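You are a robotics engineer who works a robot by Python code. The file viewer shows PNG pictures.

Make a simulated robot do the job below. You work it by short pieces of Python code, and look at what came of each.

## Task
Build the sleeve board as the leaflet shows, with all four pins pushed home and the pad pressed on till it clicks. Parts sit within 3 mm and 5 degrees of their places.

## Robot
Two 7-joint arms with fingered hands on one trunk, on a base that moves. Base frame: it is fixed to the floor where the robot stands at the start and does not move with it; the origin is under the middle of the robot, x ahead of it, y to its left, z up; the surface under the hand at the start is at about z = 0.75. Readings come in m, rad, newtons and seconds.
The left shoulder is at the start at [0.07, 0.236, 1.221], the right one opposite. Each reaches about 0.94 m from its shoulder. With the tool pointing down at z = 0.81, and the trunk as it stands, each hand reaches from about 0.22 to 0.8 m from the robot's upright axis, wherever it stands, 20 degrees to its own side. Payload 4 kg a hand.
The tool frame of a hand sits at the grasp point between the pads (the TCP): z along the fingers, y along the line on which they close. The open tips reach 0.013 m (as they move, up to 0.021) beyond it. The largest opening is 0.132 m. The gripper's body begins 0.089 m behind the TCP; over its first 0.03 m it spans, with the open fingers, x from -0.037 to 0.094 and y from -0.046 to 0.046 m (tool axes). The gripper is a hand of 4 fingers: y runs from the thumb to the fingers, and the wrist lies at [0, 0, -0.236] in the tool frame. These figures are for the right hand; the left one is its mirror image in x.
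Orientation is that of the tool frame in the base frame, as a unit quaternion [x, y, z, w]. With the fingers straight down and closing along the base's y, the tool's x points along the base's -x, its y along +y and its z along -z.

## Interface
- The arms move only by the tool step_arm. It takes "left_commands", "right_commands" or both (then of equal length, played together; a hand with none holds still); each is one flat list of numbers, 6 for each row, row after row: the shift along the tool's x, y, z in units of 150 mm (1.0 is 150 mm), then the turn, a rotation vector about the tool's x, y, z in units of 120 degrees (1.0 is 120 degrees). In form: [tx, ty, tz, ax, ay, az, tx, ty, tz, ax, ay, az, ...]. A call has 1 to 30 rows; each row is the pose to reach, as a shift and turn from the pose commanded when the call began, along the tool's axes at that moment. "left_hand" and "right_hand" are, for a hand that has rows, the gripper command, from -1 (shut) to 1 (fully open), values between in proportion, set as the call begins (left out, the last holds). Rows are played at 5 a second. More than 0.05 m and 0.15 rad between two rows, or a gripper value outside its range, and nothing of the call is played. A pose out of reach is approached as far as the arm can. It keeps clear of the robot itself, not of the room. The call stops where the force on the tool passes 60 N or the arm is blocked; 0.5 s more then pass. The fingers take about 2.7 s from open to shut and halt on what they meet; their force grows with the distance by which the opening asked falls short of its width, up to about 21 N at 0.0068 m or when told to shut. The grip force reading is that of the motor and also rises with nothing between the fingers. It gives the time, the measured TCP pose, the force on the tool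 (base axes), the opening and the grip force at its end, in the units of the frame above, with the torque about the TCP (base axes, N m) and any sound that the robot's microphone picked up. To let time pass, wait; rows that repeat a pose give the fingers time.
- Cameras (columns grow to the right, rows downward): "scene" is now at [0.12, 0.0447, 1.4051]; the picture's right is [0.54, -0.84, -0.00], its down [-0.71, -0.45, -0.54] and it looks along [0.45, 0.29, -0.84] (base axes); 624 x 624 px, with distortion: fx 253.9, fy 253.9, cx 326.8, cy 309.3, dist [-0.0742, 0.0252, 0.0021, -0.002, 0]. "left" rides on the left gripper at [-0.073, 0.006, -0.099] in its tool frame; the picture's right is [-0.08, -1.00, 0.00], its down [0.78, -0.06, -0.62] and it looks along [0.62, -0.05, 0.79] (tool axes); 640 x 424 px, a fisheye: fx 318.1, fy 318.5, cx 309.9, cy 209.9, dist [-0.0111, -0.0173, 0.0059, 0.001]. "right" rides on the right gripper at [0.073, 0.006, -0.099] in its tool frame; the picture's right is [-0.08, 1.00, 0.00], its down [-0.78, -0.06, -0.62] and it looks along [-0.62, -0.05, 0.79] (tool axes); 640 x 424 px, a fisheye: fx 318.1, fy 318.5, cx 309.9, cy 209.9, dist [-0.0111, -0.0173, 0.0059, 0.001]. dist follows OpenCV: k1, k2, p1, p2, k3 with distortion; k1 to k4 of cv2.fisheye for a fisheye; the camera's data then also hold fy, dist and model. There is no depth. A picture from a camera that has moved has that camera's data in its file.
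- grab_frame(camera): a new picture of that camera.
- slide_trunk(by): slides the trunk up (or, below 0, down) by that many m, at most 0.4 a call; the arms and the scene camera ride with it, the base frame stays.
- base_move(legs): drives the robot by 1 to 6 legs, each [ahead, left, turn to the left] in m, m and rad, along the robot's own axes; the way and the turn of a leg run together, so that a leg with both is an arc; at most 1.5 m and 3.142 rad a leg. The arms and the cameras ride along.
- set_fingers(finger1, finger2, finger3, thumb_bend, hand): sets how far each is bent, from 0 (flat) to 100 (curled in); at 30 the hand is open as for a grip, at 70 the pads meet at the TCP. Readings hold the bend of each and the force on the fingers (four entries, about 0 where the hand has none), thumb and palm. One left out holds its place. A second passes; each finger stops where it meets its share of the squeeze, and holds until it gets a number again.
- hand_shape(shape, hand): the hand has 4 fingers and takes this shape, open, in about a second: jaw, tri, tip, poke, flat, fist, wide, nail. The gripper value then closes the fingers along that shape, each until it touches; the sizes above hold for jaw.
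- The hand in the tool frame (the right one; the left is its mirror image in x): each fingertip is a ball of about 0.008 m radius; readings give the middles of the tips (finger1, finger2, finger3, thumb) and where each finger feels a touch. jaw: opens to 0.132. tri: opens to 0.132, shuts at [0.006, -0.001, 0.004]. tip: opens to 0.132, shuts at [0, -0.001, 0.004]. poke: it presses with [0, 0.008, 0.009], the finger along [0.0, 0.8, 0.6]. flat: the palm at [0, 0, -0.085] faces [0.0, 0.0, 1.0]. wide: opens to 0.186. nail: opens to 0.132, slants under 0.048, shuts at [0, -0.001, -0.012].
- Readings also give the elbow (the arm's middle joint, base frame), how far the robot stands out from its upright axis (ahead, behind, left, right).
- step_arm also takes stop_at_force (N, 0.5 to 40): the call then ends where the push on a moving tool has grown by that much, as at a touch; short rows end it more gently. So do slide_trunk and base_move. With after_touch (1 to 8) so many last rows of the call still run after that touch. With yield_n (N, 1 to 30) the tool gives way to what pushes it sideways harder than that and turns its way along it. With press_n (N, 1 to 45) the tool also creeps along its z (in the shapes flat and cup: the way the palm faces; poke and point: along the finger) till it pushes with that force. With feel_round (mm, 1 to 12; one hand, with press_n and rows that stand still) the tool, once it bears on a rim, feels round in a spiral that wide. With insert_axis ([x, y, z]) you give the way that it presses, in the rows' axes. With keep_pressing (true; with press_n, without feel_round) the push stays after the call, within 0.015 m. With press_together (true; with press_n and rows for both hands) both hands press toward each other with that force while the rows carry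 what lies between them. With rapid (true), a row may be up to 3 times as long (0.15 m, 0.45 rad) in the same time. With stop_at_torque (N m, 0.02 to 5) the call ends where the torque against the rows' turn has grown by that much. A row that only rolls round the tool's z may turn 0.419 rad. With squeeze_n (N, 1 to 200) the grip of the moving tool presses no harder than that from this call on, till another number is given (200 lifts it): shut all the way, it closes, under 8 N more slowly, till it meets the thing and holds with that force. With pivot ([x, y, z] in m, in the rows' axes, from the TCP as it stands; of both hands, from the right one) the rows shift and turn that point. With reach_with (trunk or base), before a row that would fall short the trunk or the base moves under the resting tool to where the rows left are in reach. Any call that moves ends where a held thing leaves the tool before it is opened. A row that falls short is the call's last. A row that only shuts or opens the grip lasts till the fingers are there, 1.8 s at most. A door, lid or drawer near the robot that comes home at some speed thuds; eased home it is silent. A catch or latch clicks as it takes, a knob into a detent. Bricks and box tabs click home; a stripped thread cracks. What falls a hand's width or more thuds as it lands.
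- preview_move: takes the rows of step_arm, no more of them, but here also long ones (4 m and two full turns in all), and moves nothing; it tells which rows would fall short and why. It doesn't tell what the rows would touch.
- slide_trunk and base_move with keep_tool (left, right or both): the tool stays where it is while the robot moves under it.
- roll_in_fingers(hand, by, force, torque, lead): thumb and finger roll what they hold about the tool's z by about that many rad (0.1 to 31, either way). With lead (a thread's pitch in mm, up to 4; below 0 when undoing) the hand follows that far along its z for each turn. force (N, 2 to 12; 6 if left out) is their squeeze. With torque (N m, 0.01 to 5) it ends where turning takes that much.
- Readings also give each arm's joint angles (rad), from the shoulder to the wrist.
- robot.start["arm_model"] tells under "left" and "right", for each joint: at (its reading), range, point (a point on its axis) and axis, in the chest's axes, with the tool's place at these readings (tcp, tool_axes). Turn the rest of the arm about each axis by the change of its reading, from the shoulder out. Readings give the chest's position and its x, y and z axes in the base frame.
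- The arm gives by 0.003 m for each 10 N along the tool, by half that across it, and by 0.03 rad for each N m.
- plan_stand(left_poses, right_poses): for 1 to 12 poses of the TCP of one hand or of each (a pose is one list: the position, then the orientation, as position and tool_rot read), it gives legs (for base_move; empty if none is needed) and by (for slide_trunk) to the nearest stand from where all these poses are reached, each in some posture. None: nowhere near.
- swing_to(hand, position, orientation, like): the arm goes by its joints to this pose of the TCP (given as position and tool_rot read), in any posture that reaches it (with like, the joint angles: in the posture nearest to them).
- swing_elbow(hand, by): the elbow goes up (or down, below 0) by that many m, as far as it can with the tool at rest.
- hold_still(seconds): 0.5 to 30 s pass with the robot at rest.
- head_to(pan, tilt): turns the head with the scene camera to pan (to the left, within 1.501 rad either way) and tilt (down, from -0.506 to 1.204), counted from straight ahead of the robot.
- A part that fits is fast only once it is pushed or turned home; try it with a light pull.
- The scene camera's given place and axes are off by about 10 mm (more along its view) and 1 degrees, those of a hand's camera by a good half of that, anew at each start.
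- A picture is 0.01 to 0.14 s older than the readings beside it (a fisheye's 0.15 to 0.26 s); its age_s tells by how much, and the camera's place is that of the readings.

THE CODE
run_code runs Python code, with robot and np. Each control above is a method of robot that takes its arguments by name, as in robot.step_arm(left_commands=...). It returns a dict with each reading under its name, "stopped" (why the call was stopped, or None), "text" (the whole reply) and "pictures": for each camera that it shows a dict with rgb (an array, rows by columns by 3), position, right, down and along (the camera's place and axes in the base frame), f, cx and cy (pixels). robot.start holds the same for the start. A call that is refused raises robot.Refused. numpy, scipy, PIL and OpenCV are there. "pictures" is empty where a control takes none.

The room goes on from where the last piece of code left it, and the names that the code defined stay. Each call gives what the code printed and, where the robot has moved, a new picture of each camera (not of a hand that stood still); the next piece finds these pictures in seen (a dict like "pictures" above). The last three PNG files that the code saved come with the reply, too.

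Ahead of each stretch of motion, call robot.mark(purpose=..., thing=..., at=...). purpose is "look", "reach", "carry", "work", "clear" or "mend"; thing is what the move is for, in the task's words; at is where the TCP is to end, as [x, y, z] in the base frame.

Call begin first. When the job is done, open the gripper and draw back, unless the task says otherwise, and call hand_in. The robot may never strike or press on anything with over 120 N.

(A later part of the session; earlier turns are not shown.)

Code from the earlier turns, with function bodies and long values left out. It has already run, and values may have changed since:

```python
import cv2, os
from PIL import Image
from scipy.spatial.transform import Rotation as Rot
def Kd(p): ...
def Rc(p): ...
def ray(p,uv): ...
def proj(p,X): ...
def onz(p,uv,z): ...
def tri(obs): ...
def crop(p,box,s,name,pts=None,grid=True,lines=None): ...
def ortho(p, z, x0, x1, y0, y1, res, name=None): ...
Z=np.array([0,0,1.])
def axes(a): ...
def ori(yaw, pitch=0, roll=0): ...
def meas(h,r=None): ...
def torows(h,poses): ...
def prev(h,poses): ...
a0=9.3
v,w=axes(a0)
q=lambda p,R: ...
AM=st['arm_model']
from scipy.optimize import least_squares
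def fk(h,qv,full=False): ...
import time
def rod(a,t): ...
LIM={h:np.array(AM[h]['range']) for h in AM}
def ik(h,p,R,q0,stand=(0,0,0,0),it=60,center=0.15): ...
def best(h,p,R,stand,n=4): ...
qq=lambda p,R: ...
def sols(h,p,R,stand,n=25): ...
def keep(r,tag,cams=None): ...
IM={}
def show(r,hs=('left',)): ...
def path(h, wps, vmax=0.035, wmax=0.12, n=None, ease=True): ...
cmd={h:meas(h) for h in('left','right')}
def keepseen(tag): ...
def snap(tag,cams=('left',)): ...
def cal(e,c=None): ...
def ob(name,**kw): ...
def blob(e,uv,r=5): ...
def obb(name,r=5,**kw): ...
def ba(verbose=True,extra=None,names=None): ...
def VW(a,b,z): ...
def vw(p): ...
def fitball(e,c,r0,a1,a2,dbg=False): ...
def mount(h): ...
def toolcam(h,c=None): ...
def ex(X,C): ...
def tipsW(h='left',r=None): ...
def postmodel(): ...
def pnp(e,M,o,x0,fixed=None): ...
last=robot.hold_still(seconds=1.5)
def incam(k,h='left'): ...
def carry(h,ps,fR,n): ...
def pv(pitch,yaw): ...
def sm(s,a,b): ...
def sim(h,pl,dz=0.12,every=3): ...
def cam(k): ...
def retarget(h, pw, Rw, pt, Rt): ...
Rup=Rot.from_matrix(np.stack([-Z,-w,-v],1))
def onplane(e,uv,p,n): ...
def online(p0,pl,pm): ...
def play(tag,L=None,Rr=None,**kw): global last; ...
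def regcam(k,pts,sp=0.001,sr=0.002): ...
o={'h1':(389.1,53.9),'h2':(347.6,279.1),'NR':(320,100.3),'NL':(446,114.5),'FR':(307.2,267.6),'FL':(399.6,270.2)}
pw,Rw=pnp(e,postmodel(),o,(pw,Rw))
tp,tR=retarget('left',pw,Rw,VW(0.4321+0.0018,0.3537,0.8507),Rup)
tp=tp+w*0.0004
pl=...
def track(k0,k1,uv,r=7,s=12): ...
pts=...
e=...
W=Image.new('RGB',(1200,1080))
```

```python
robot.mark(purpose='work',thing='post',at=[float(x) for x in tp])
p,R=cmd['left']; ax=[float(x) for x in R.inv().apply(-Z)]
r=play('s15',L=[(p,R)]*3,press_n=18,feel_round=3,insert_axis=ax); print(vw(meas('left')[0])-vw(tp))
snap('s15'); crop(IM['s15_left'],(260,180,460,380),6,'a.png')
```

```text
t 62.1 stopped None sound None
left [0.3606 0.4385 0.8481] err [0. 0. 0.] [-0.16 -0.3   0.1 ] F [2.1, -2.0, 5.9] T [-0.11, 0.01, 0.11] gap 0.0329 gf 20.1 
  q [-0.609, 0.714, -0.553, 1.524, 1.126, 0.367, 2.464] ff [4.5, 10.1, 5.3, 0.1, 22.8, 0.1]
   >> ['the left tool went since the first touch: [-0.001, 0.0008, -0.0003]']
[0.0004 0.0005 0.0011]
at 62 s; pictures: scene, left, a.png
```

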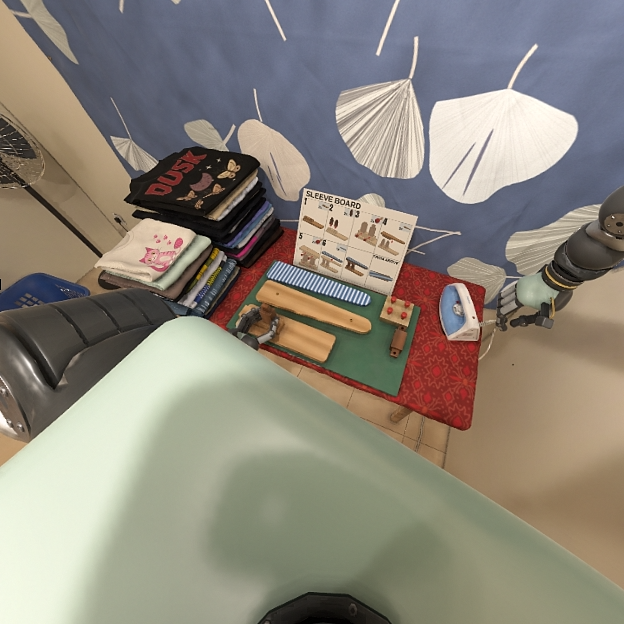

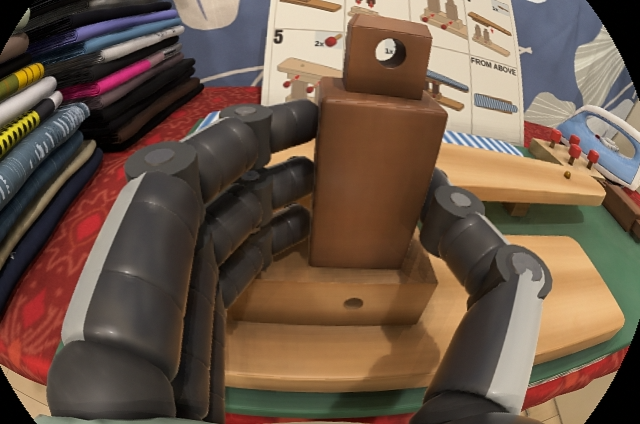

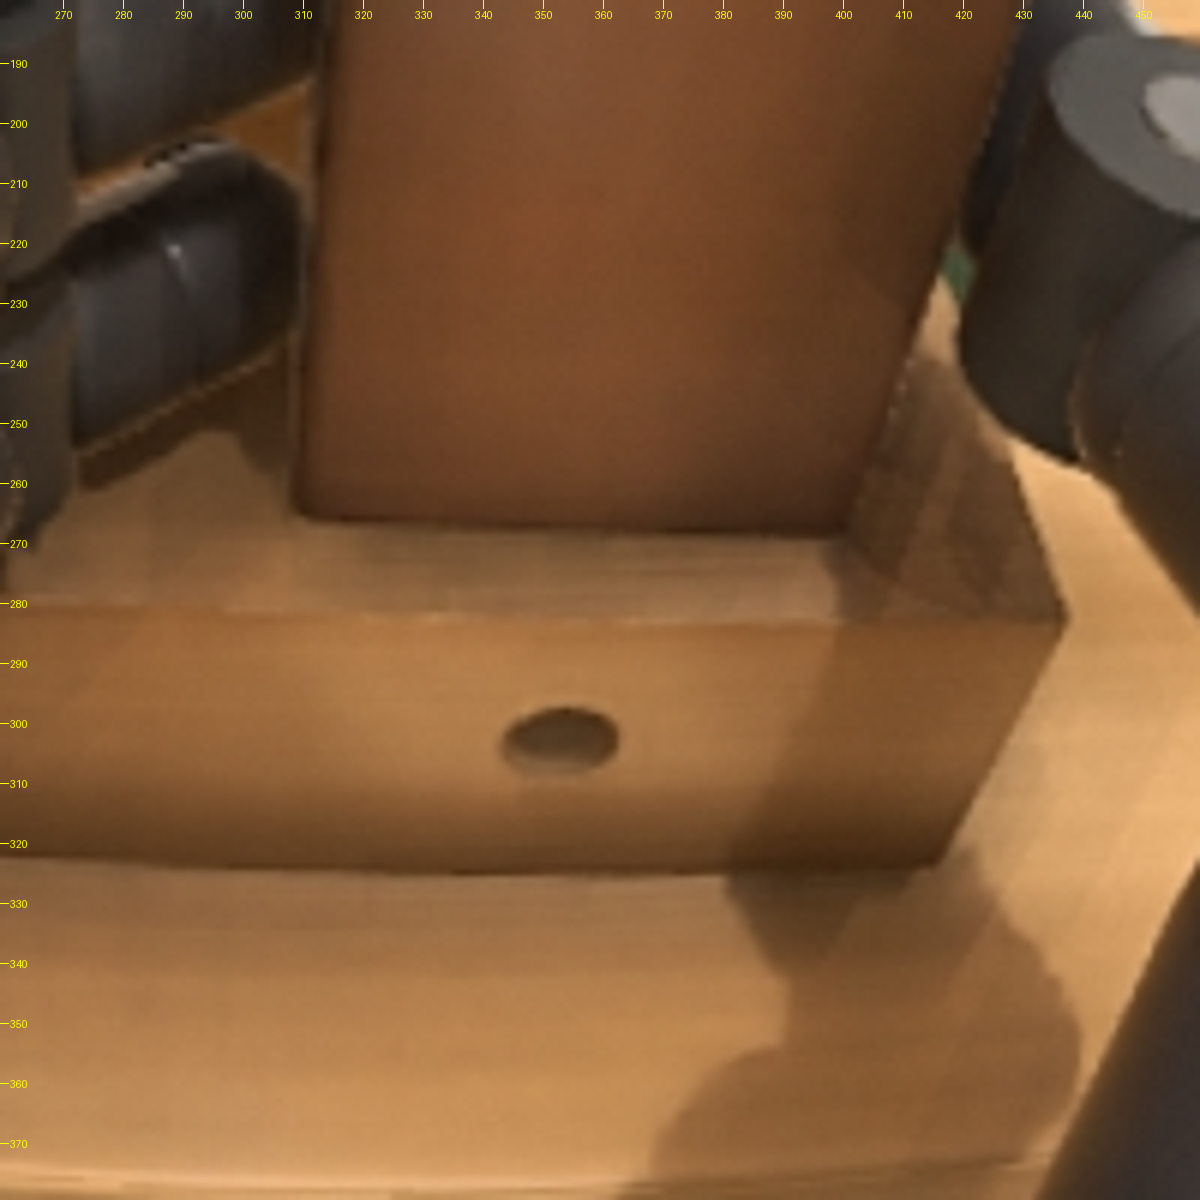

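```python
ob('bFR',s15_left=(437.6,282.6)); ob('bFRb',s15_left=(415.6,323.2)); ob('H2',s15_left=(352.7,303.0)); ob('stud2',s15_left=(567.3,174.5))
ob('bFR',s14_left=(420.8,314.3)); ob('bFRb',s14_left=(402.6,346.2))
ba(verbose=('m2','bF','H'),extra=ex)
tc=toolcam('left')
for nm,uv,x in [('thumb j1 gap58',(446,197),-0.011),('thumb j2 gap58',(517,261),-0.011),('f1 j1 gap58',(158,116),-0.033),('f1 j2 gap58',(82,170),-0.033),('thumb j1 open',(506,203),-0.011),('thumb j2 open',(515,260),-0.011),('f1 j1 open',(99,123),-0.033),('f1 j2 open',(67,175),-0.033)]:
    print(nm,onplane(tc,uv,np.array([x,0,0]),np.array([1.,0,0])))
crop(IM['s15_left'],(300,0,460,135),7,'a.png')
```

```text
scene [  1.   -0.1 -17.4   0.6   3.2   8.3] +- [4.1 5.3 2.1 7.3 5.4 3.3]
left [-0.8  5.5  6.5 -2.1 -4.4  2.3] +- [0.7 0.7 0.7 3.4 2.6 2.2]
right [ 2.   2.3 -5.8 -3.4 -3.2 -0.3] +- [0.9 0.8 1.  3.3 3.1 2.5]
m2 [0.3694 0.4191 0.8156] vw [0.4323 0.3539] +- [1.1 0.8 2.5]
bFL [0.3289 0.5304 0.8136] vw [0.4103 0.4703] +- [1.4 1.5 2.8]
bFR [0.3532 0.3811 0.8149] vw [0.4102 0.319 ] +- [0.8 0.6 1. ]
m2BL [0.3745 0.433  0.8148] vw [0.4395 0.3668] +- [0.9 0.7 1.2]
m2BR [0.3784 0.4079 0.8152] vw [0.4393 0.3414] +- [0.9 0.6 1.1]
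m2FR [0.3642 0.4054 0.8147] vw [0.425  0.3412] +- [0.8 0.6 1.2]
m2FL [0.3599 0.4307 0.8155] vw [0.4248 0.3669] +- [0.9 0.6 1.1]
bFRb [0.3531 0.3812 0.7835] vw [0.4101 0.3191] +- [1.6 0.9 2.6]
H2 [0.3473 0.4157 0.8024] vw [0.4099 0.3541] +- [1.2 0.6 1.9]
s0_left rms 0.22 [-0.8  0.1 -0.6  0.6 -0.4 -0.6] []
s0_right rms 0.24 [ 0.1  0.8  0.1 -1.6 -0.1  0.6] []
s0_scene rms 0.25 [ 0.  -0.  -0.1  0.   0.   0.1] []
s11_left rms 0.34 [ 0.2  0.4  1.9 -1.1 -1.2  2.6] []
s12_left rms 0.4 [-0.5  0.4 -0.9  0.8  0.4 -2.7] []
s13_left rms 0.19 [-0.4  0.1 -0.2 -0.2 -0.3  0.1] []
s14_left rms 0.13 [ 0.7 -0.3 -0.   0.3  0.5 -0.3] []
s15_left rms 0.19 [ 0.9 -0.2 -0.1 -0.   1.5  0.6] []
s1_left rms 0.22 [-0.   0.4  0.2 -1.1 -0.3  0.9] []
s1_right rms 0.27 [-0.2 -0.4 -0.6  1.6 -0.1 -0.8] []
s2_right rms 0.24 [ 0.2 -0.1  0.4 -0.3  0.1  0.2] []
s3_left rms 0.25 [-0.5 -0.3  1.   0.2 -0.6 -1. ] []
s4_left rms 0.29 [ 1.   1.1 -1.2 -0.7  0.9 -0.2] []
s5_left rms 0.21 [-0.3 -1.5  0.7  1.  -0.4  1. ] []
thumb j1 gap58 [-0.011  -0.0438 -0.0177]
thumb j2 gap58 [-0.011  -0.0581 -0.0469]
f1 j1 gap58 [-0.033   0.0465 -0.0177]
f1 j2 gap58 [-0.033   0.0538 -0.0475]
thumb j1 open [-0.011  -0.0697 -0.0181]
thumb j2 open [-0.011  -0.0575 -0.0464]
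f1 j1 open [-0.033   0.0664 -0.0209]
f1 j2 open [-0.033   0.0572 -0.0496]
at 62 s; pictures: a.png
```

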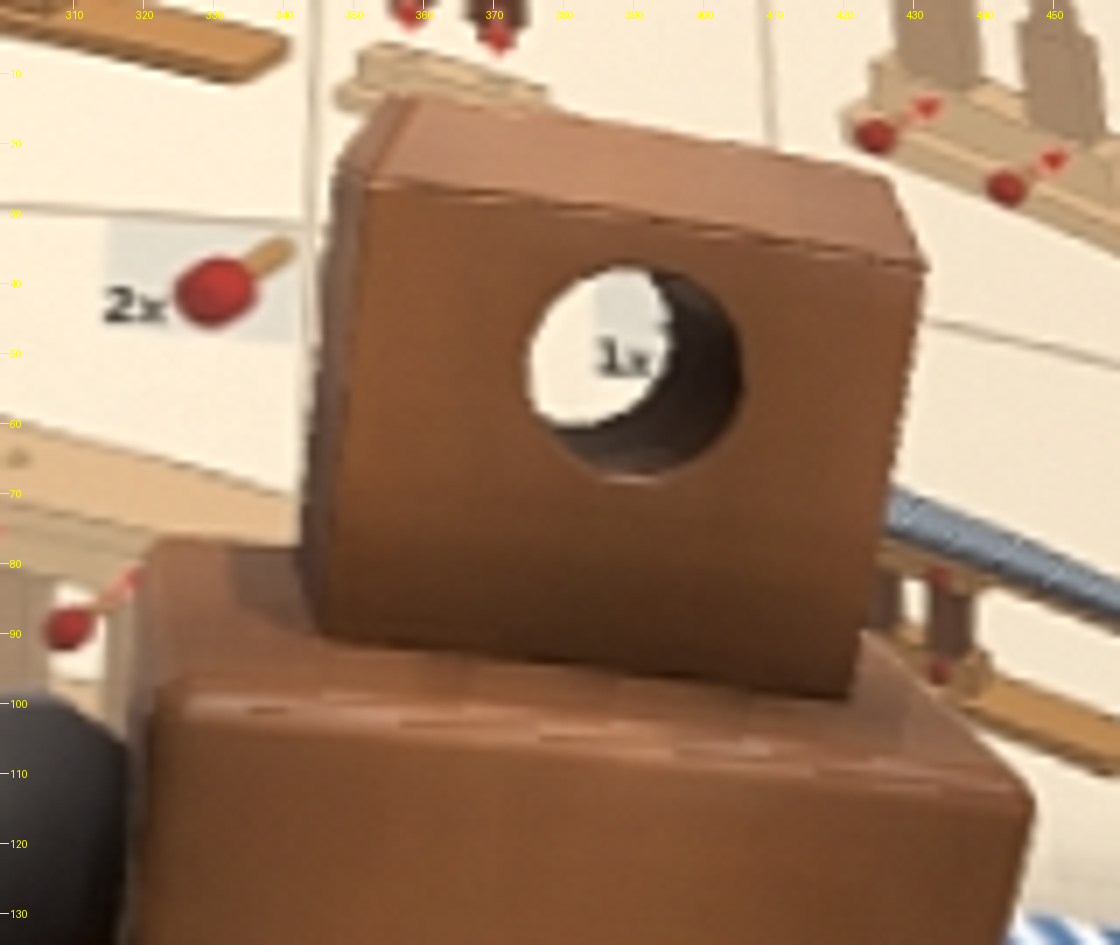

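```python
e=cam('s15_left')
o={'h1':(390.2,52.8),'NR':(321,98.8),'NL':(447.6,113.4),'FR':(308.2,265.6),'FL':(401,268.8)}
pw,Rw=pnp(e,postmodel(),o,(pw-Z*0.025,Rw))
print('post centre',vw(pw),'tip',vw(pw+Rw.apply([0.061,0,0])),'axes',[vw(a) for a in Rw.as_matrix().T])
e=cal(IM['s4_right'])
for uv,z in[((480.6,22.3),0.784),((474.3,96),0.784)]: print(vw(onz(e,uv,z)))
c0=vw(cmd['left'][0]); R0=cmd['left'][1]
rel=[(VW(*c0),R0)]*2+[(VW(*c0)+Z*0.003,R0),(VW(*c0)+Z*0.004-v*0.008,R0),(VW(*c0)+Z*0.006-v*0.024,R0)]
sv=cmd['left']; cmd['left']=rel[-1]; c1=vw(rel[-1][0]); dR=R0*ori(a0,90).inv()
fR=lambda s: Rot.from_rotvec(dR.as_rotvec()*(1-s))*pv(90*(1-sm(s,0.25,0.97)),a0)
pl=carry('left',[(0,*c1),(0.08,0.386,0.365,0.862),(0.28,0.395,0.25,0.88),(0.6,0.51,0.08,0.885),(0.85,0.546,-0.04,0.865),(1,0.547,-0.057,0.84)],fR,22)
cmd['left']=sv; pl=rel+pl
sim('left',pl,every=3); r=prev('left',pl)
```

```text
rms 0.8 sd mm/deg [0.3 0.2 0.2] [0.1 0.3 0.5]
post centre [0.4339 0.3537 0.8497] tip [0.4347 0.3535 0.7887] axes [array([ 0.0122, -0.0042, -0.9999]), array([-0.0202, -0.9998,  0.0039]), array([-0.9997,  0.0201, -0.0123])]
[ 0.4945 -0.055   0.784 ]
[ 0.5923 -0.0558  0.784 ]
max step 0.03456421705939603 0.10760958661753826
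0 [-0.63  0.71 -0.54  1.54  1.11  0.37  2.44] 0.0 0.36 [-0.07  0.45  1.1 ]
3 [-0.68  0.69 -0.48  1.58  1.07  0.39  2.42] 0.0 0.39 [-0.08  0.45  1.11]
6 [-0.77  0.66 -0.45  1.63  1.08  0.44  2.38] 0.0 0.38 [-0.1   0.44  1.12]
9 [-0.75  0.6  -0.51  1.78  1.04  0.4   2.18] 0.0 0.4 [-0.11  0.42  1.1 ]
12 [-0.69  0.55 -0.61  2.04  0.94  0.04  1.85] 0.0 0.46 [-0.1   0.4   1.09]
15 [-0.44  0.35 -0.62  2.15  0.87 -0.56  1.54] 0.0 0.36 [-0.04  0.34  1.03]
18 [-0.1   0.   -0.62  2.01  1.23 -1.01  1.  ] 0.0 0.24 [0.06 0.22 0.99]
21 [ 0.21 -0.4  -0.31  1.59  1.47 -1.    0.37] 0.067 0.0 [0.17 0.09 1.04]
24 [ 0.64 -0.23 -0.74  0.98  1.47 -1.79  0.51] 0.16 0.0 [0.29 0.12 1.09]
26 [ 0.54 -0.12 -0.75  1.18  1.26 -1.87  1.2 ] 0.0 0.14 [0.27 0.18 1.06]
left hand would fall short: row 21, 22, 23, 24, 25, 26, 27 (row 21: the arm would meet the robot's body; short by 0.021 m and 0.087 rad; another posture of the arm reaches the last pose; with reach_with the robot looks for a place from which the rows are in reach)
left fingertips at the last pose, as now bent (base frame): [[0.57, 0.044, 0.833], [0.547, 0.039, 0.833], [0.525, 0.035, 0.833], [0.556, -0.012, 0.835]]
at 62 s; pictures: scene
```

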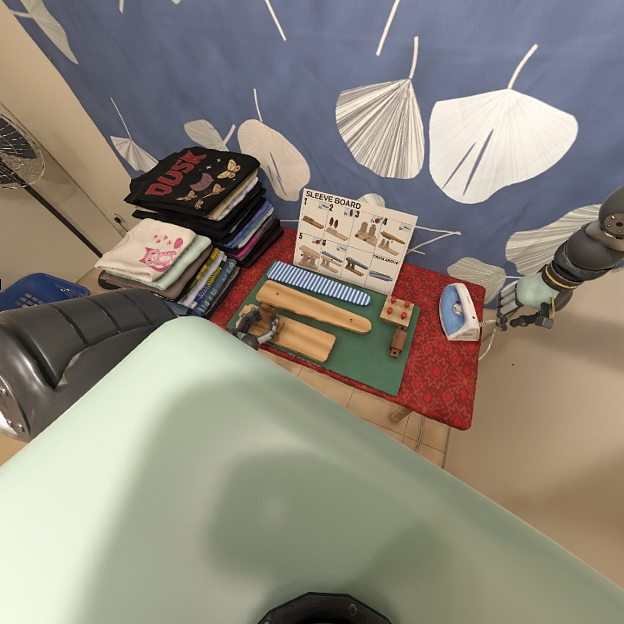

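```python
from scipy.interpolate import PchipInterpolator
CH=lambda: np.array([0.007,0.004,last['chest position'][2]-0.003])
def jblend(h,qa,qb,Ra,Rb,sj=lambda s:s):
    # orientation along a joint-space blend, with the ends made exact
    Fa=Rot.from_matrix(fk(h,qa)[1]); Fb=Rot.from_matrix(fk(h,qb)[1]); ca=(Ra*Fa.inv()).as_rotvec(); cb=(Rb*Fb.inv()).as_rotvec()
    def f(s):
        t=sj(s); return Rot.from_rotvec(ca*(1-t)+cb*t)*Rot.from_matrix(fk(h,np.array(qa)*(1-t)+np.array(qb)*t)[1])
    return f
pB=VW(0.5485,-0.0555,0.84); RB=ori(a0)
qb=ik('left',pB,RB,[0.4,-0.05,-0.5,1.4,0.4,-1.8,1.9],(0,0,0,0.12))[0]; print(qb)
cmd['left']=rel[-1]
qa=ik('left',VW(0.39,0.27,0.875),R0,last['left_joint angles'],(0,0,0,0.12),center=0.05)[0]; print(qa)
for s in np.linspace(0,1,6):
    t,Rm=fk('left',qa*(1-s)+qb*s); print('   ',np.round(vw(t+CH()),2),np.round(vw(Rm[:,2]),2),np.round(vw(Rm[:,1]),2))
fR=jblend('left',qa,qb,R0,RB,lambda s:sm(s,0.2,1))
pl=carry('left',[(0,*c1),(0.08,0.386,0.36,0.862),(0.25,0.395,0.265,0.875),(0.55,0.52,0.15,0.875),(0.82,0.55,0.01,0.865),(1,*vw(pB))],fR,22)
cmd['left']=sv; pl=rel+pl
sim('left',pl,every=3); r=prev('left',pl)
```

```text
[ 0.3889 -0.1232 -0.4966  1.3758  0.3895 -1.7933  1.8565]
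[-0.7056  0.5754 -0.5873  1.7856  1.07    0.3847  2.1166]
    [0.39 0.27 0.88] [ 1.   -0.01  0.01] [0.01 1.   0.02]
    [0.46 0.25 0.8 ] [ 0.95  0.16 -0.28] [-0.18  0.98 -0.03]
    [0.52 0.2  0.74] [ 0.8   0.2  -0.57] [-0.27  0.96 -0.05]
    [0.55 0.12 0.72] [ 0.57  0.13 -0.81] [-0.28  0.96 -0.04]
    [0.56 0.02 0.76] [ 0.29  0.03 -0.96] [-0.18  0.98 -0.03]
    [ 0.55 -0.06  0.84] [ 0. -0. -1.] [ 0.  1. -0.]
max step 0.03268776440269489 0.10926139627634245
0 [-0.63  0.71 -0.54  1.54  1.11  0.37  2.44] 0.0 0.36 [-0.07  0.45  1.1 ]
3 [-0.68  0.69 -0.48  1.58  1.07  0.39  2.42] 0.0 0.39 [-0.08  0.45  1.11]
6 [-0.76  0.66 -0.45  1.64  1.08  0.44  2.37] 0.0 0.39 [-0.1   0.44  1.12]
9 [-0.74  0.58 -0.53  1.78  1.04  0.38  2.15] 0.0 0.41 [-0.11  0.42  1.1 ]
12 [-0.64  0.42 -0.57  2.03  0.99 -0.07  1.82] 0.0 0.48 [-0.1   0.36  1.06]
15 [-0.37  0.17 -0.52  2.06  1.   -0.59  1.52] 0.0 0.45 [-0.02  0.28  1.01]
18 [-0.09 -0.13 -0.46  1.94  1.31 -0.91  1.04] 0.0 0.16 [0.07 0.18 0.99]
21 [ 0.2  -0.4  -0.2   1.64  1.47 -0.95  0.49] 0.069 0.0 [0.17 0.1  1.03]
24 [ 0.53 -0.4  -0.11  1.15  1.47 -1.13  0.26] 0.145 0.0 [0.26 0.1  1.08]
26 [ 0.6  -0.12 -0.81  1.1   1.46 -1.92  1.03] 0.0 0.0 [0.28 0.17 1.07]
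left hand would fall short: row 20, 21, 22, 23, 24, 25, 26, 27 (row 20: the arm would meet the robot's body; short by 0.005 m and 0.017 rad; another posture of the arm reaches the last pose; with reach_with the robot looks for a place from which the rows are in reach)
left fingertips at the last pose, as now bent (base frame): [[0.571, 0.046, 0.833], [0.549, 0.041, 0.833], [0.526, 0.037, 0.833], [0.557, -0.01, 0.835]]
at 62 s; pictures: scene
```

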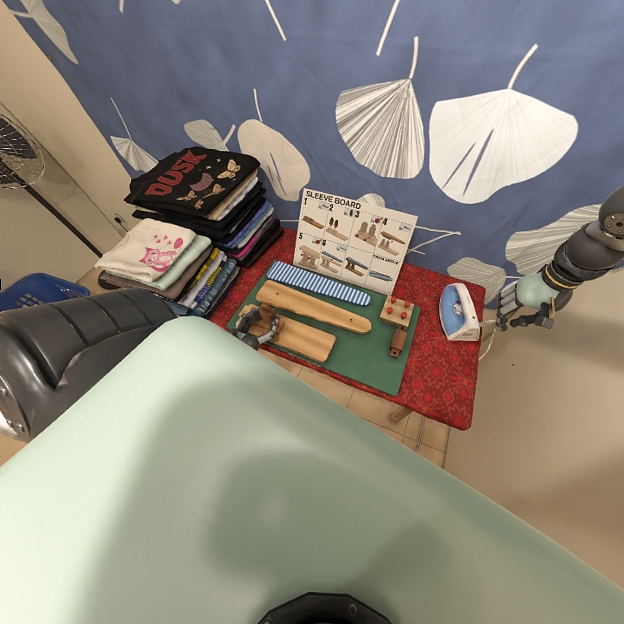

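```python
def fkv(h,Q):
    m=AM[h]; N=len(Q); R=np.tile(np.eye(3),(N,1,1)); t=np.zeros((N,3)); el=None
    for i in range(7):
        a=np.array(m['axis'][i]); a=a/np.linalg.norm(a); p=np.array(m['point'][i])
        if i==3: el=R@p+t
        K=np.array([[0,-a[2],a[1]],[a[2],0,-a[0]],[-a[1],a[0],0]]); th=(Q[:,i]-m['at'][i])[:,None,None]
        Ri=np.eye(3)+np.sin(th)*K+(1-np.cos(th))*(K@K)
        t=(R@(p-Ri@p)[...,None])[...,0]+t; R=R@Ri
    u_,s_,vt_=np.linalg.svd(np.array(m['tool_axes']).T)
    return R@np.array(m['tcp'])+t+CH(),R@(u_@vt_),el+CH()
def plan(h,q0,start,ps,Rend,qend,n,hold0=0.0,hold1=1.0,q2min=-0.12,mg=0.18,wrot=1.0):
    # TCP track given (s,v,w,z); turning left free between hold0 and hold1
    ps=np.array(ps,float); fp=PchipInterpolator(ps[:,0],ps[:,1:])
    vel=np.ones(n); vel[0]=vel[-1]=0.4; vel[1]=vel[-2]=0.8; vel/=vel.sum(); s=np.minimum(np.cumsum(vel),1); s[-1]=1
    Pd=np.array([VW(*fp(x)) for x in s]); lo,hi=LIM[h].T; lo=lo.copy(); lo[1]=q2min-mg
    q0=np.array(q0,float); t0_,R0_,_=fkv(h,q0[None]); dp=start[0]-t0_[0]; c0=(start[1]*Rot.from_matrix(R0_[0]).inv()).as_rotvec()
    Rd=Rot.concatenate([Rot.from_matrix(R0_[0]) if x<=hold0 else Rend for x in s]); wt=((s<=hold0)|(s>=hold1-1e-9))*1.0
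    def f(x):
        Q=x.reshape(n,7); t,R,el=fkv(h,Q); Rs=Rot.from_matrix(np.concatenate([R0_,R])); QQ=np.vstack([q0,Q])
        dq=np.diff(QQ,axis=0)/np.sqrt(vel*n)[:,None]; dr=(Rs[:-1].inv()*Rs[1:]).as_rotvec()
        return np.r_[(300*(t+dp*(1-s)[:,None]-Pd)).ravel(),(100*wt[:,None]*(Rs[1:]*Rd.inv()).as_rotvec()).ravel(),dq.ravel()*3,np.diff(dq,axis=0).ravel()*6,(dr/np.sqrt(vel*n)[:,None]).ravel()*6*wrot,
            10*np.maximum(lo+mg-Q,0).ravel(),10*np.maximum(Q-hi+mg,0).ravel(),100*np.maximum(np.linalg.norm(dr,axis=1)-0.135,0)]
    x0=(q0+(np.array(qend)-q0)*s[:,None]).ravel()
    r=least_squares(f,x0,max_nfev=40); Q=r.x.reshape(n,7); t,R,el=fkv(h,Q)
    Rs=[start[1] if x<=hold0 else Rend if x>=hold1-1e-9 else Rot.from_rotvec(c0*(1-x))*Rot.from_matrix(Ri) for x,Ri in zip(s,R)]
    out=list(zip(Pd,Rs)); pp=[start]+out
    print('max step',round(max(np.linalg.norm(pp[i+1][0]-pp[i][0]) for i in range(n)),3),round(max((pp[i][1].inv()*pp[i+1][1]).magnitude() for i in range(n)),3),'miss',round(np.abs(t+dp*(1-s)[:,None]-Pd).max(),4))
    for i in list(range(0,n-1,3))+[n-1]: print(i,np.round(vw(Pd[i]),3),'z',np.round(vw(R[i][:,2]),2),'y',np.round(vw(R[i][:,1]),2),np.round(Q[i],2),np.round(vw(el[i]),2))
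    return out
def prev(h,poses):
    r=robot.preview_move(**{h+'_commands':torows(h,poses)}); print(r['text'].split('\n')[0]); return 'every row' in r['text']
qs=ik('left',*rel[-1],last['left_joint angles'],(0,0,0,0.12),center=0.0)[0]
t0=time.time()
pl=rel+plan('left',qs,rel[-1],[(0,*c1),(0.08,0.386,0.36,0.862),(0.25,0.40,0.26,0.87),(0.55,0.50,0.12,0.865),(0.82,0.545,-0.01,0.86),(1,*vw(pB))],RB,qb,23,hold0=0.15)
print(time.time()-t0); prev('left',pl)
```

```text
max step 0.033 0.106 miss 0.0002
0 [0.397 0.373 0.856] z [ 1.   -0.01  0.01] y [0.01 1.   0.02] [-0.69  0.73 -0.57  1.59  1.18  0.38  2.44] [-0.    0.46  1.11]
3 [0.389 0.326 0.867] z [ 1.   -0.01  0.01] y [0.01 1.   0.02] [-0.68  0.71 -0.65  1.69  1.21  0.35  2.32] [-0.01  0.46  1.11]
6 [0.408 0.24  0.87 ] z [ 0.99 -0.   -0.15] y [-0.01  1.   -0.04] [-0.6   0.68 -0.77  1.92  1.12  0.09  2.08] [0.   0.44 1.09]
9 [0.459 0.175 0.868] z [ 0.93 -0.01 -0.37] y [-0.02  1.   -0.07] [-0.42  0.61 -0.79  2.05  1.01 -0.33  1.91] [0.04 0.42 1.06]
12 [0.504 0.11  0.865] z [ 0.8  -0.04 -0.6 ] y [-0.02  1.   -0.08] [-0.21  0.47 -0.78  2.07  0.91 -0.79  1.8 ] [0.09 0.37 1.02]
15 [0.533 0.037 0.863] z [ 0.6  -0.08 -0.79] y [ 0.   1.  -0.1] [ 0.02  0.28 -0.75  1.96  0.82 -1.22  1.73] [0.15 0.29 1.  ]
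18 [ 0.546 -0.02   0.858] z [ 0.33 -0.07 -0.94] y [ 0.    1.   -0.08] [ 0.22  0.08 -0.68  1.73  0.74 -1.57  1.7 ] [0.21 0.22 1.01]
21 [ 0.548 -0.052  0.843] z [ 0.05 -0.01 -1.  ] y [-0.    1.   -0.01] [ 0.39 -0.08 -0.59  1.41  0.66 -1.78  1.67] [0.26 0.15 1.03]
22 [ 0.548 -0.056  0.84 ] z [ 0. -0. -1.] y [-0.  1. -0.] [ 0.42 -0.11 -0.57  1.34  0.65 -1.8   1.67] [0.26 0.14 1.04]
3.6923468112945557
every row is in reach
at 62 s; pictures: scene
```

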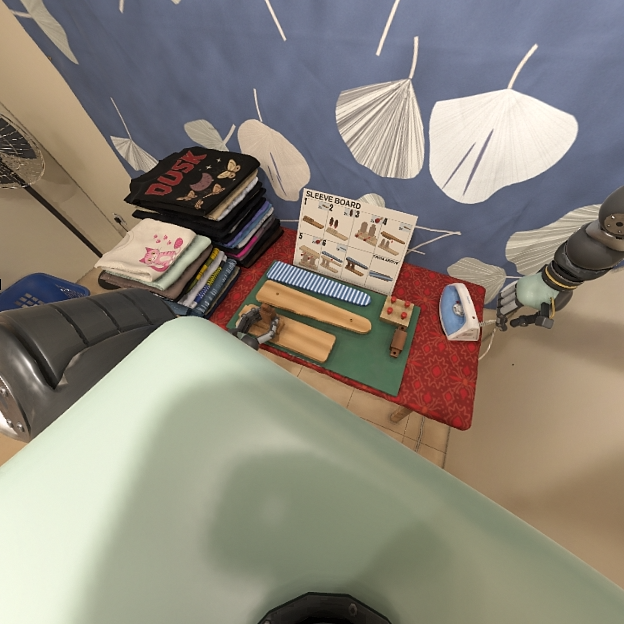

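```python
robot.mark(purpose='clear',thing='post',at=[float(x) for x in pl[5][0]])
r=play('s16a',L=pl[:6],left_hand=0.4); print(r['left_fingertips'])
robot.mark(purpose='reach',thing='second post',at=[float(x) for x in pB])
rest=pl[6:]; rest=[(p-v*0.004*(i<5),R) for i,(p,R) in enumerate(rest)]
if prev('left',rest):
    r=play('s16',L=rest,left_hand=0.0); print(r['left_fingertips'],r['left_elbow'])
    snap('s16'); crop(IM['s16_left'],(200,0,440,260),4,'a.png')
```

```text
t 66.1 stopped None sound None
left [0.3318 0.4347 0.8535] err [ 0.2  2.6 -2.7] [-0.04  0.2   0.11] F [0.6, -0.9, 0.4] T [-0.02, 0.02, 0.0] gap 0.0964 gf 0.0 
  q [-0.684, 0.721, -0.552, 1.569, 1.166, 0.387, 2.452] ff [0.0, 0.0, 0.0, 0.0, 0.0, 0.0]
[[-0.023, 0.0558, 0.0042], [-0.0001, 0.0529, 0.0048], [0.0234, 0.0535, 0.0061], [-0.0001, -0.0635, 0.0044]]
every row is in reach
t 71.0 stopped None sound None
left [0.5497 0.0344 0.8388] err [-0.6  0.5 -1.2] [-0.23 -0.02 -0.01] F [0.3, -0.4, -0.5] T [0.0, 0.01, -0.01] gap 0.0661 gf 0.1 
  q [0.424, -0.103, -0.583, 1.346, 0.702, -1.803, 1.621] ff [0.0, 0.0, 0.0, 0.2, 0.0, 0.0]
[[-0.023, 0.0406, 0.0049], [0.0003, 0.0408, 0.0048], [0.0221, 0.0413, 0.0057], [0.0003, -0.0433, 0.0048]] [0.2344, 0.1823, 1.0417]
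at 71 s; pictures: scene, left, a.png
```

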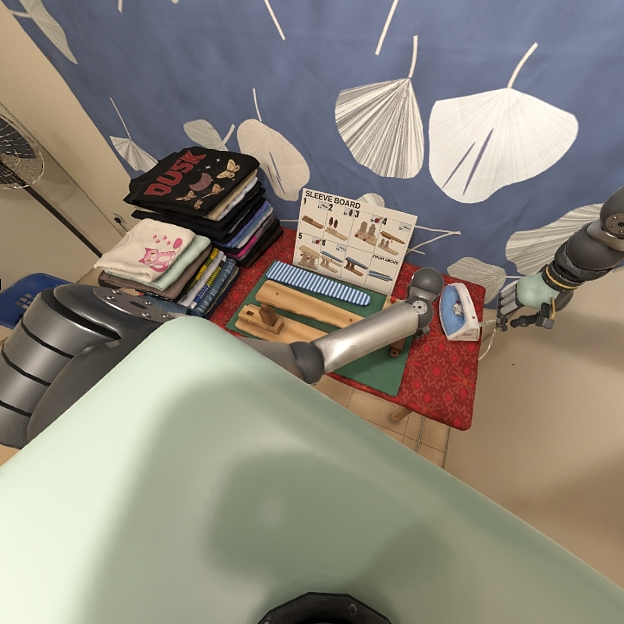

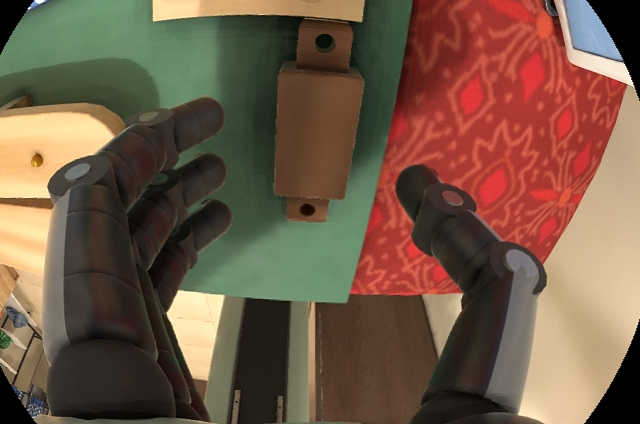

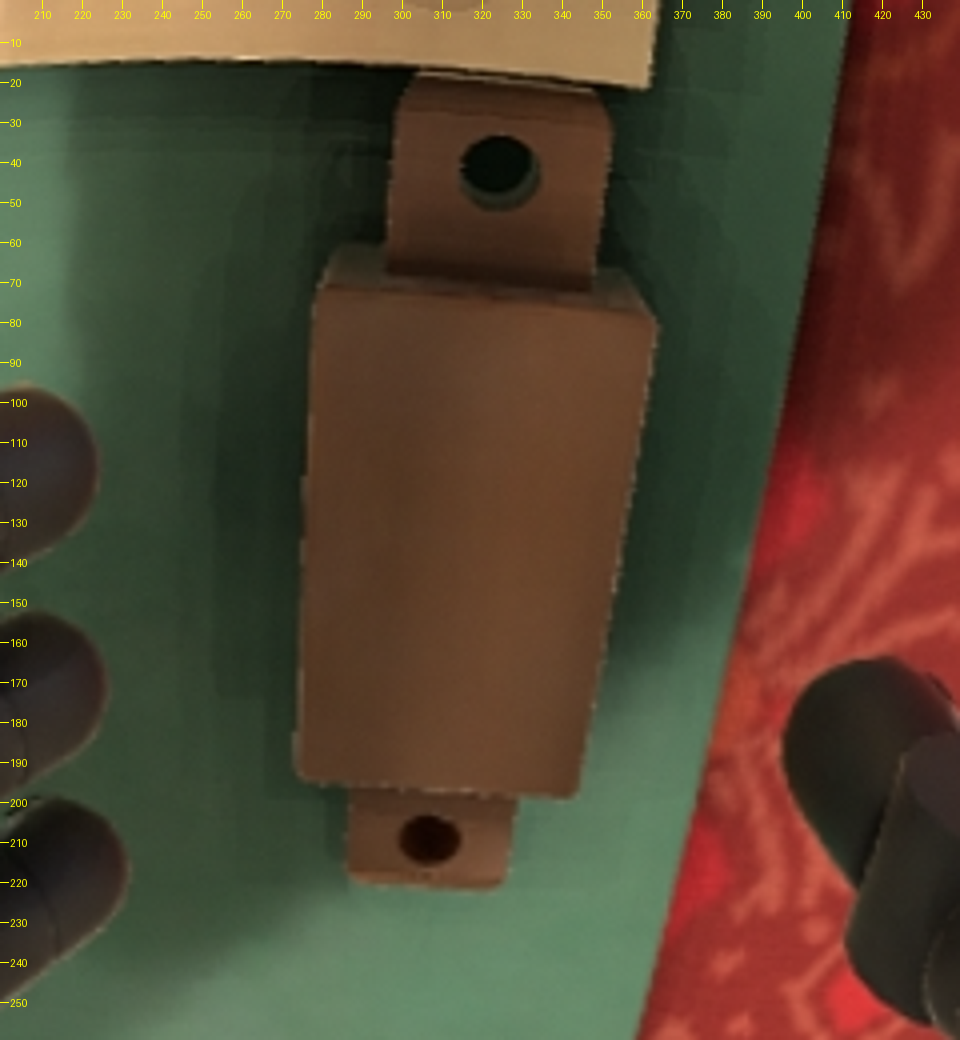

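```python
e=cal(IM['s16_left'])
o={'h1':(324.4,42.7),'h2':(306.9,209.2),'NR':(278.8,71.5),'NL':(364,78.6),'FR':(273,193.8),'FL':(344.2,199)}
RT2=Rot.from_euler('z',a0+180,degrees=True)
p,R=pnp(e,postmodel(),o,(VW(0.543,-0.056,0.776),RT2)); eul=(RT2.inv()*R).as_euler('xyz',degrees=True); print(vw(p),eul)
pg=VW(vw(p)[0]+0.004,vw(p)[1]+0.001,0.7815); RG=ori(a0+eul[2])
pl=path('left',[(pg+Z*0.025,RG),(pg,RG)],vmax=0.014)
if prev('left',pl):
    robot.mark(purpose='reach',thing='second post',at=[float(x) for x in pg])
    r=play('s17',L=pl,left_hand=-0.2)
    snap('s17'); crop(IM['s17_left'],(200,0,440,300),4,'a.png')
```

```text
rms 0.4 sd mm/deg [0.3 0.2 0.7] [0.9 0.6 0.2]
[ 0.543  -0.057   0.7746] [-0.0767 -0.516  -0.9235]
every row is in reach
t 74.0 stopped None sound None
left [0.5485 0.0343 0.7803] err [-0.4  1.2 -1.2] [ 0.1   0.24 -0.  ] F [-0.1, -0.1, -0.1] T [-0.01, 0.0, -0.01] gap 0.0527 gf 0.0 
  q [0.353, -0.15, -0.428, 1.243, 0.295, -1.627, 1.873] ff [0.0, 0.0, 0.1, 0.0, 0.0, 0.1]
at 74 s; pictures: scene, left, a.png
```

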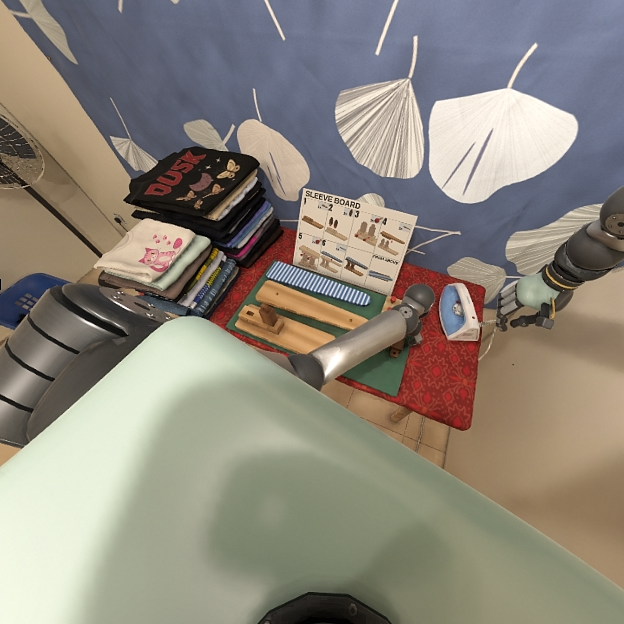

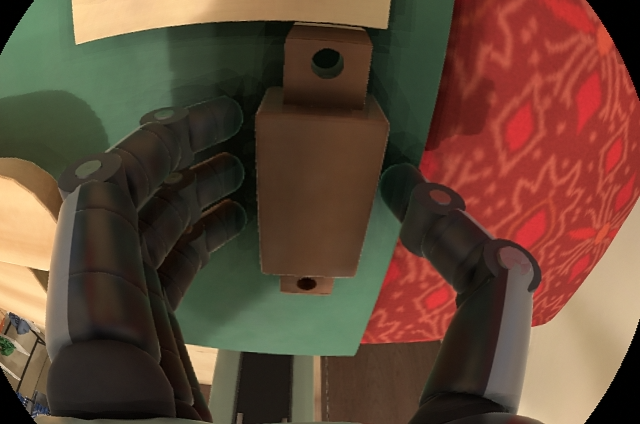

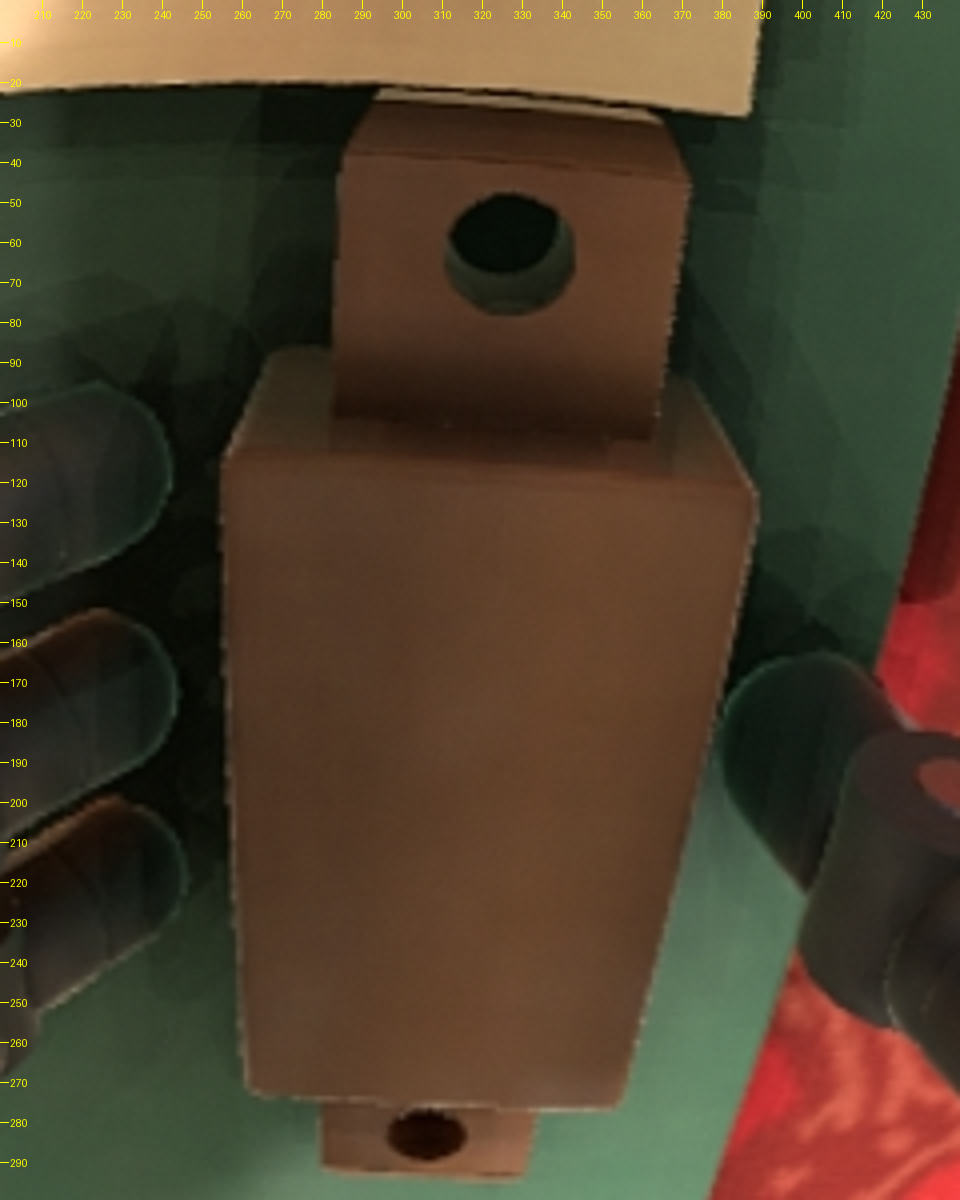

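```python
robot.mark(purpose='reach',thing='second post',at=[float(x) for x in pg])
r=play('s18',L=[cmd['left']],left_hand=-1); print(r['left_fingertips'])
c0=vw(cmd['left'][0]); pE=VW(0.4275,0.4350,0.893); RE=ori(a0,90)
qe=[-0.65,0.95,-0.65,1.7,1.2,0.2,2.55]
pl=plan('left',last['left_joint angles'],cmd['left'],[(0,*c0),(0.13,0.541,-0.05,0.83),(0.42,0.50,0.12,0.885),(0.66,0.395,0.28,0.895),(0.78,0.382,0.37,0.895),(0.89,0.39,0.428,0.894),(1,*vw(pE))],RE,qe,30,hold0=0.05,hold1=0.8,q2min=-0.15)
if prev('left',pl) and r['left_gripper_force']>15:
    robot.mark(purpose='carry',thing='second post',at=[float(x) for x in pE])
    r=play('s19',L=pl); print(r['left_fingertips'])
    snap('s19'); crop(IM['s19_left'],(240,250,400,400),8,'a.png'); crop(IM['s19_left'],(240,10,400,140),8,'b.png')
```

```text
t 75.3 stopped None sound None
left [0.5485 0.0344 0.7802] err [-0.4  1.3 -1.3] [ 0.1   0.24 -0.  ] F [0.6, 0.1, 0.6] T [0.02, -0.02, -0.01] gap 0.0352 gf 21.2 
  q [0.353, -0.15, -0.428, 1.243, 0.295, -1.627, 1.873] ff [3.2, 2.4, 3.3, 0.1, 9.1, 0.1]
[[-0.0228, 0.0246, 0.0048], [0.0002, 0.0244, 0.0049], [0.0234, 0.0239, 0.0063], [0.0007, -0.029, 0.0034]]
max step 0.031 0.094 miss 0.0002
0 [ 0.547 -0.056  0.788] z [ 0.  0. -1.] y [0.02 1.   0.  ] [ 0.35 -0.15 -0.43  1.26  0.3  -1.65  1.87] [0.24 0.14 1.03]
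3 [ 0.542 -0.051  0.825] z [ 0.13 -0.05 -0.99] y [ 0.02  1.   -0.05] [ 0.27 -0.07 -0.51  1.51  0.38 -1.65  1.86] [0.22 0.16 1.01]
6 [ 0.533 -0.021  0.852] z [ 0.39 -0.13 -0.91] y [ 0.03  0.99 -0.12] [ 0.09  0.09 -0.59  1.83  0.47 -1.46  1.86] [0.17 0.23 1.  ]
9 [0.518 0.051 0.874] z [ 0.62 -0.13 -0.78] y [ 0.03  0.99 -0.15] [-0.12  0.3  -0.6   2.07  0.57 -1.18  1.85] [0.11 0.31 1.  ]
12 [0.498 0.126 0.886] z [ 0.79 -0.09 -0.61] y [ 0.01  0.99 -0.13] [-0.34  0.49 -0.58  2.18  0.68 -0.81  1.88] [0.06 0.38 1.03]
15 [0.449 0.194 0.892] z [ 0.9  -0.05 -0.43] y [-0.    0.99 -0.12] [-0.6   0.64 -0.57  2.2   0.81 -0.4   1.95] [0.   0.44 1.09]
18 [0.399 0.266 0.895] z [ 0.97 -0.01 -0.26] y [-0.01  1.   -0.08] [-0.81  0.73 -0.53  2.11  0.95 -0.01  2.09] [-0.03  0.47  1.13]
21 [0.383 0.347 0.895] z [ 1.    0.01 -0.08] y [-0.01  1.   -0.03] [-0.89  0.76 -0.44  1.9   1.06  0.27  2.29] [-0.03  0.48  1.15]
24 [0.386 0.416 0.894] z [1. 0. 0.] y [-0.  1.  0.] [-0.9   0.78 -0.34  1.72  1.1   0.39  2.48] [-0.03  0.48  1.16]
27 [0.409 0.434 0.893] z [1. 0. 0.] y [-0.  1.  0.] [-0.86  0.8  -0.31  1.68  1.06  0.37  2.52] [-0.02  0.49  1.15]
29 [0.427 0.435 0.893] z [ 1. -0.  0.] y [0. 1. 0.] [-0.82  0.81 -0.31  1.67  1.03  0.34  2.52] [-0.01  0.49  1.15]
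every row is in reach
t 82.3 stopped None sound None
left [0.3511 0.4998 0.8909] err [-0.5  1.4 -2.1] [0.07 0.09 0.19] F [0.3, 0.3, -0.6] T [0.0, -0.01, -0.08] gap 0.0347 gf 21.1 
  q [-0.744, 0.892, -0.476, 1.62, 1.175, 0.278, 2.59] ff [7.0, 6.7, 6.4, 0.1, 20.2, 0.0]
[[-0.0228, 0.0239, 0.0056], [-0.0003, 0.024, 0.0046], [0.0231, 0.0243, 0.0053], [0.0001, -0.0283, 0.003]]
at 82 s; pictures: scene, left, a.png, b.png
```

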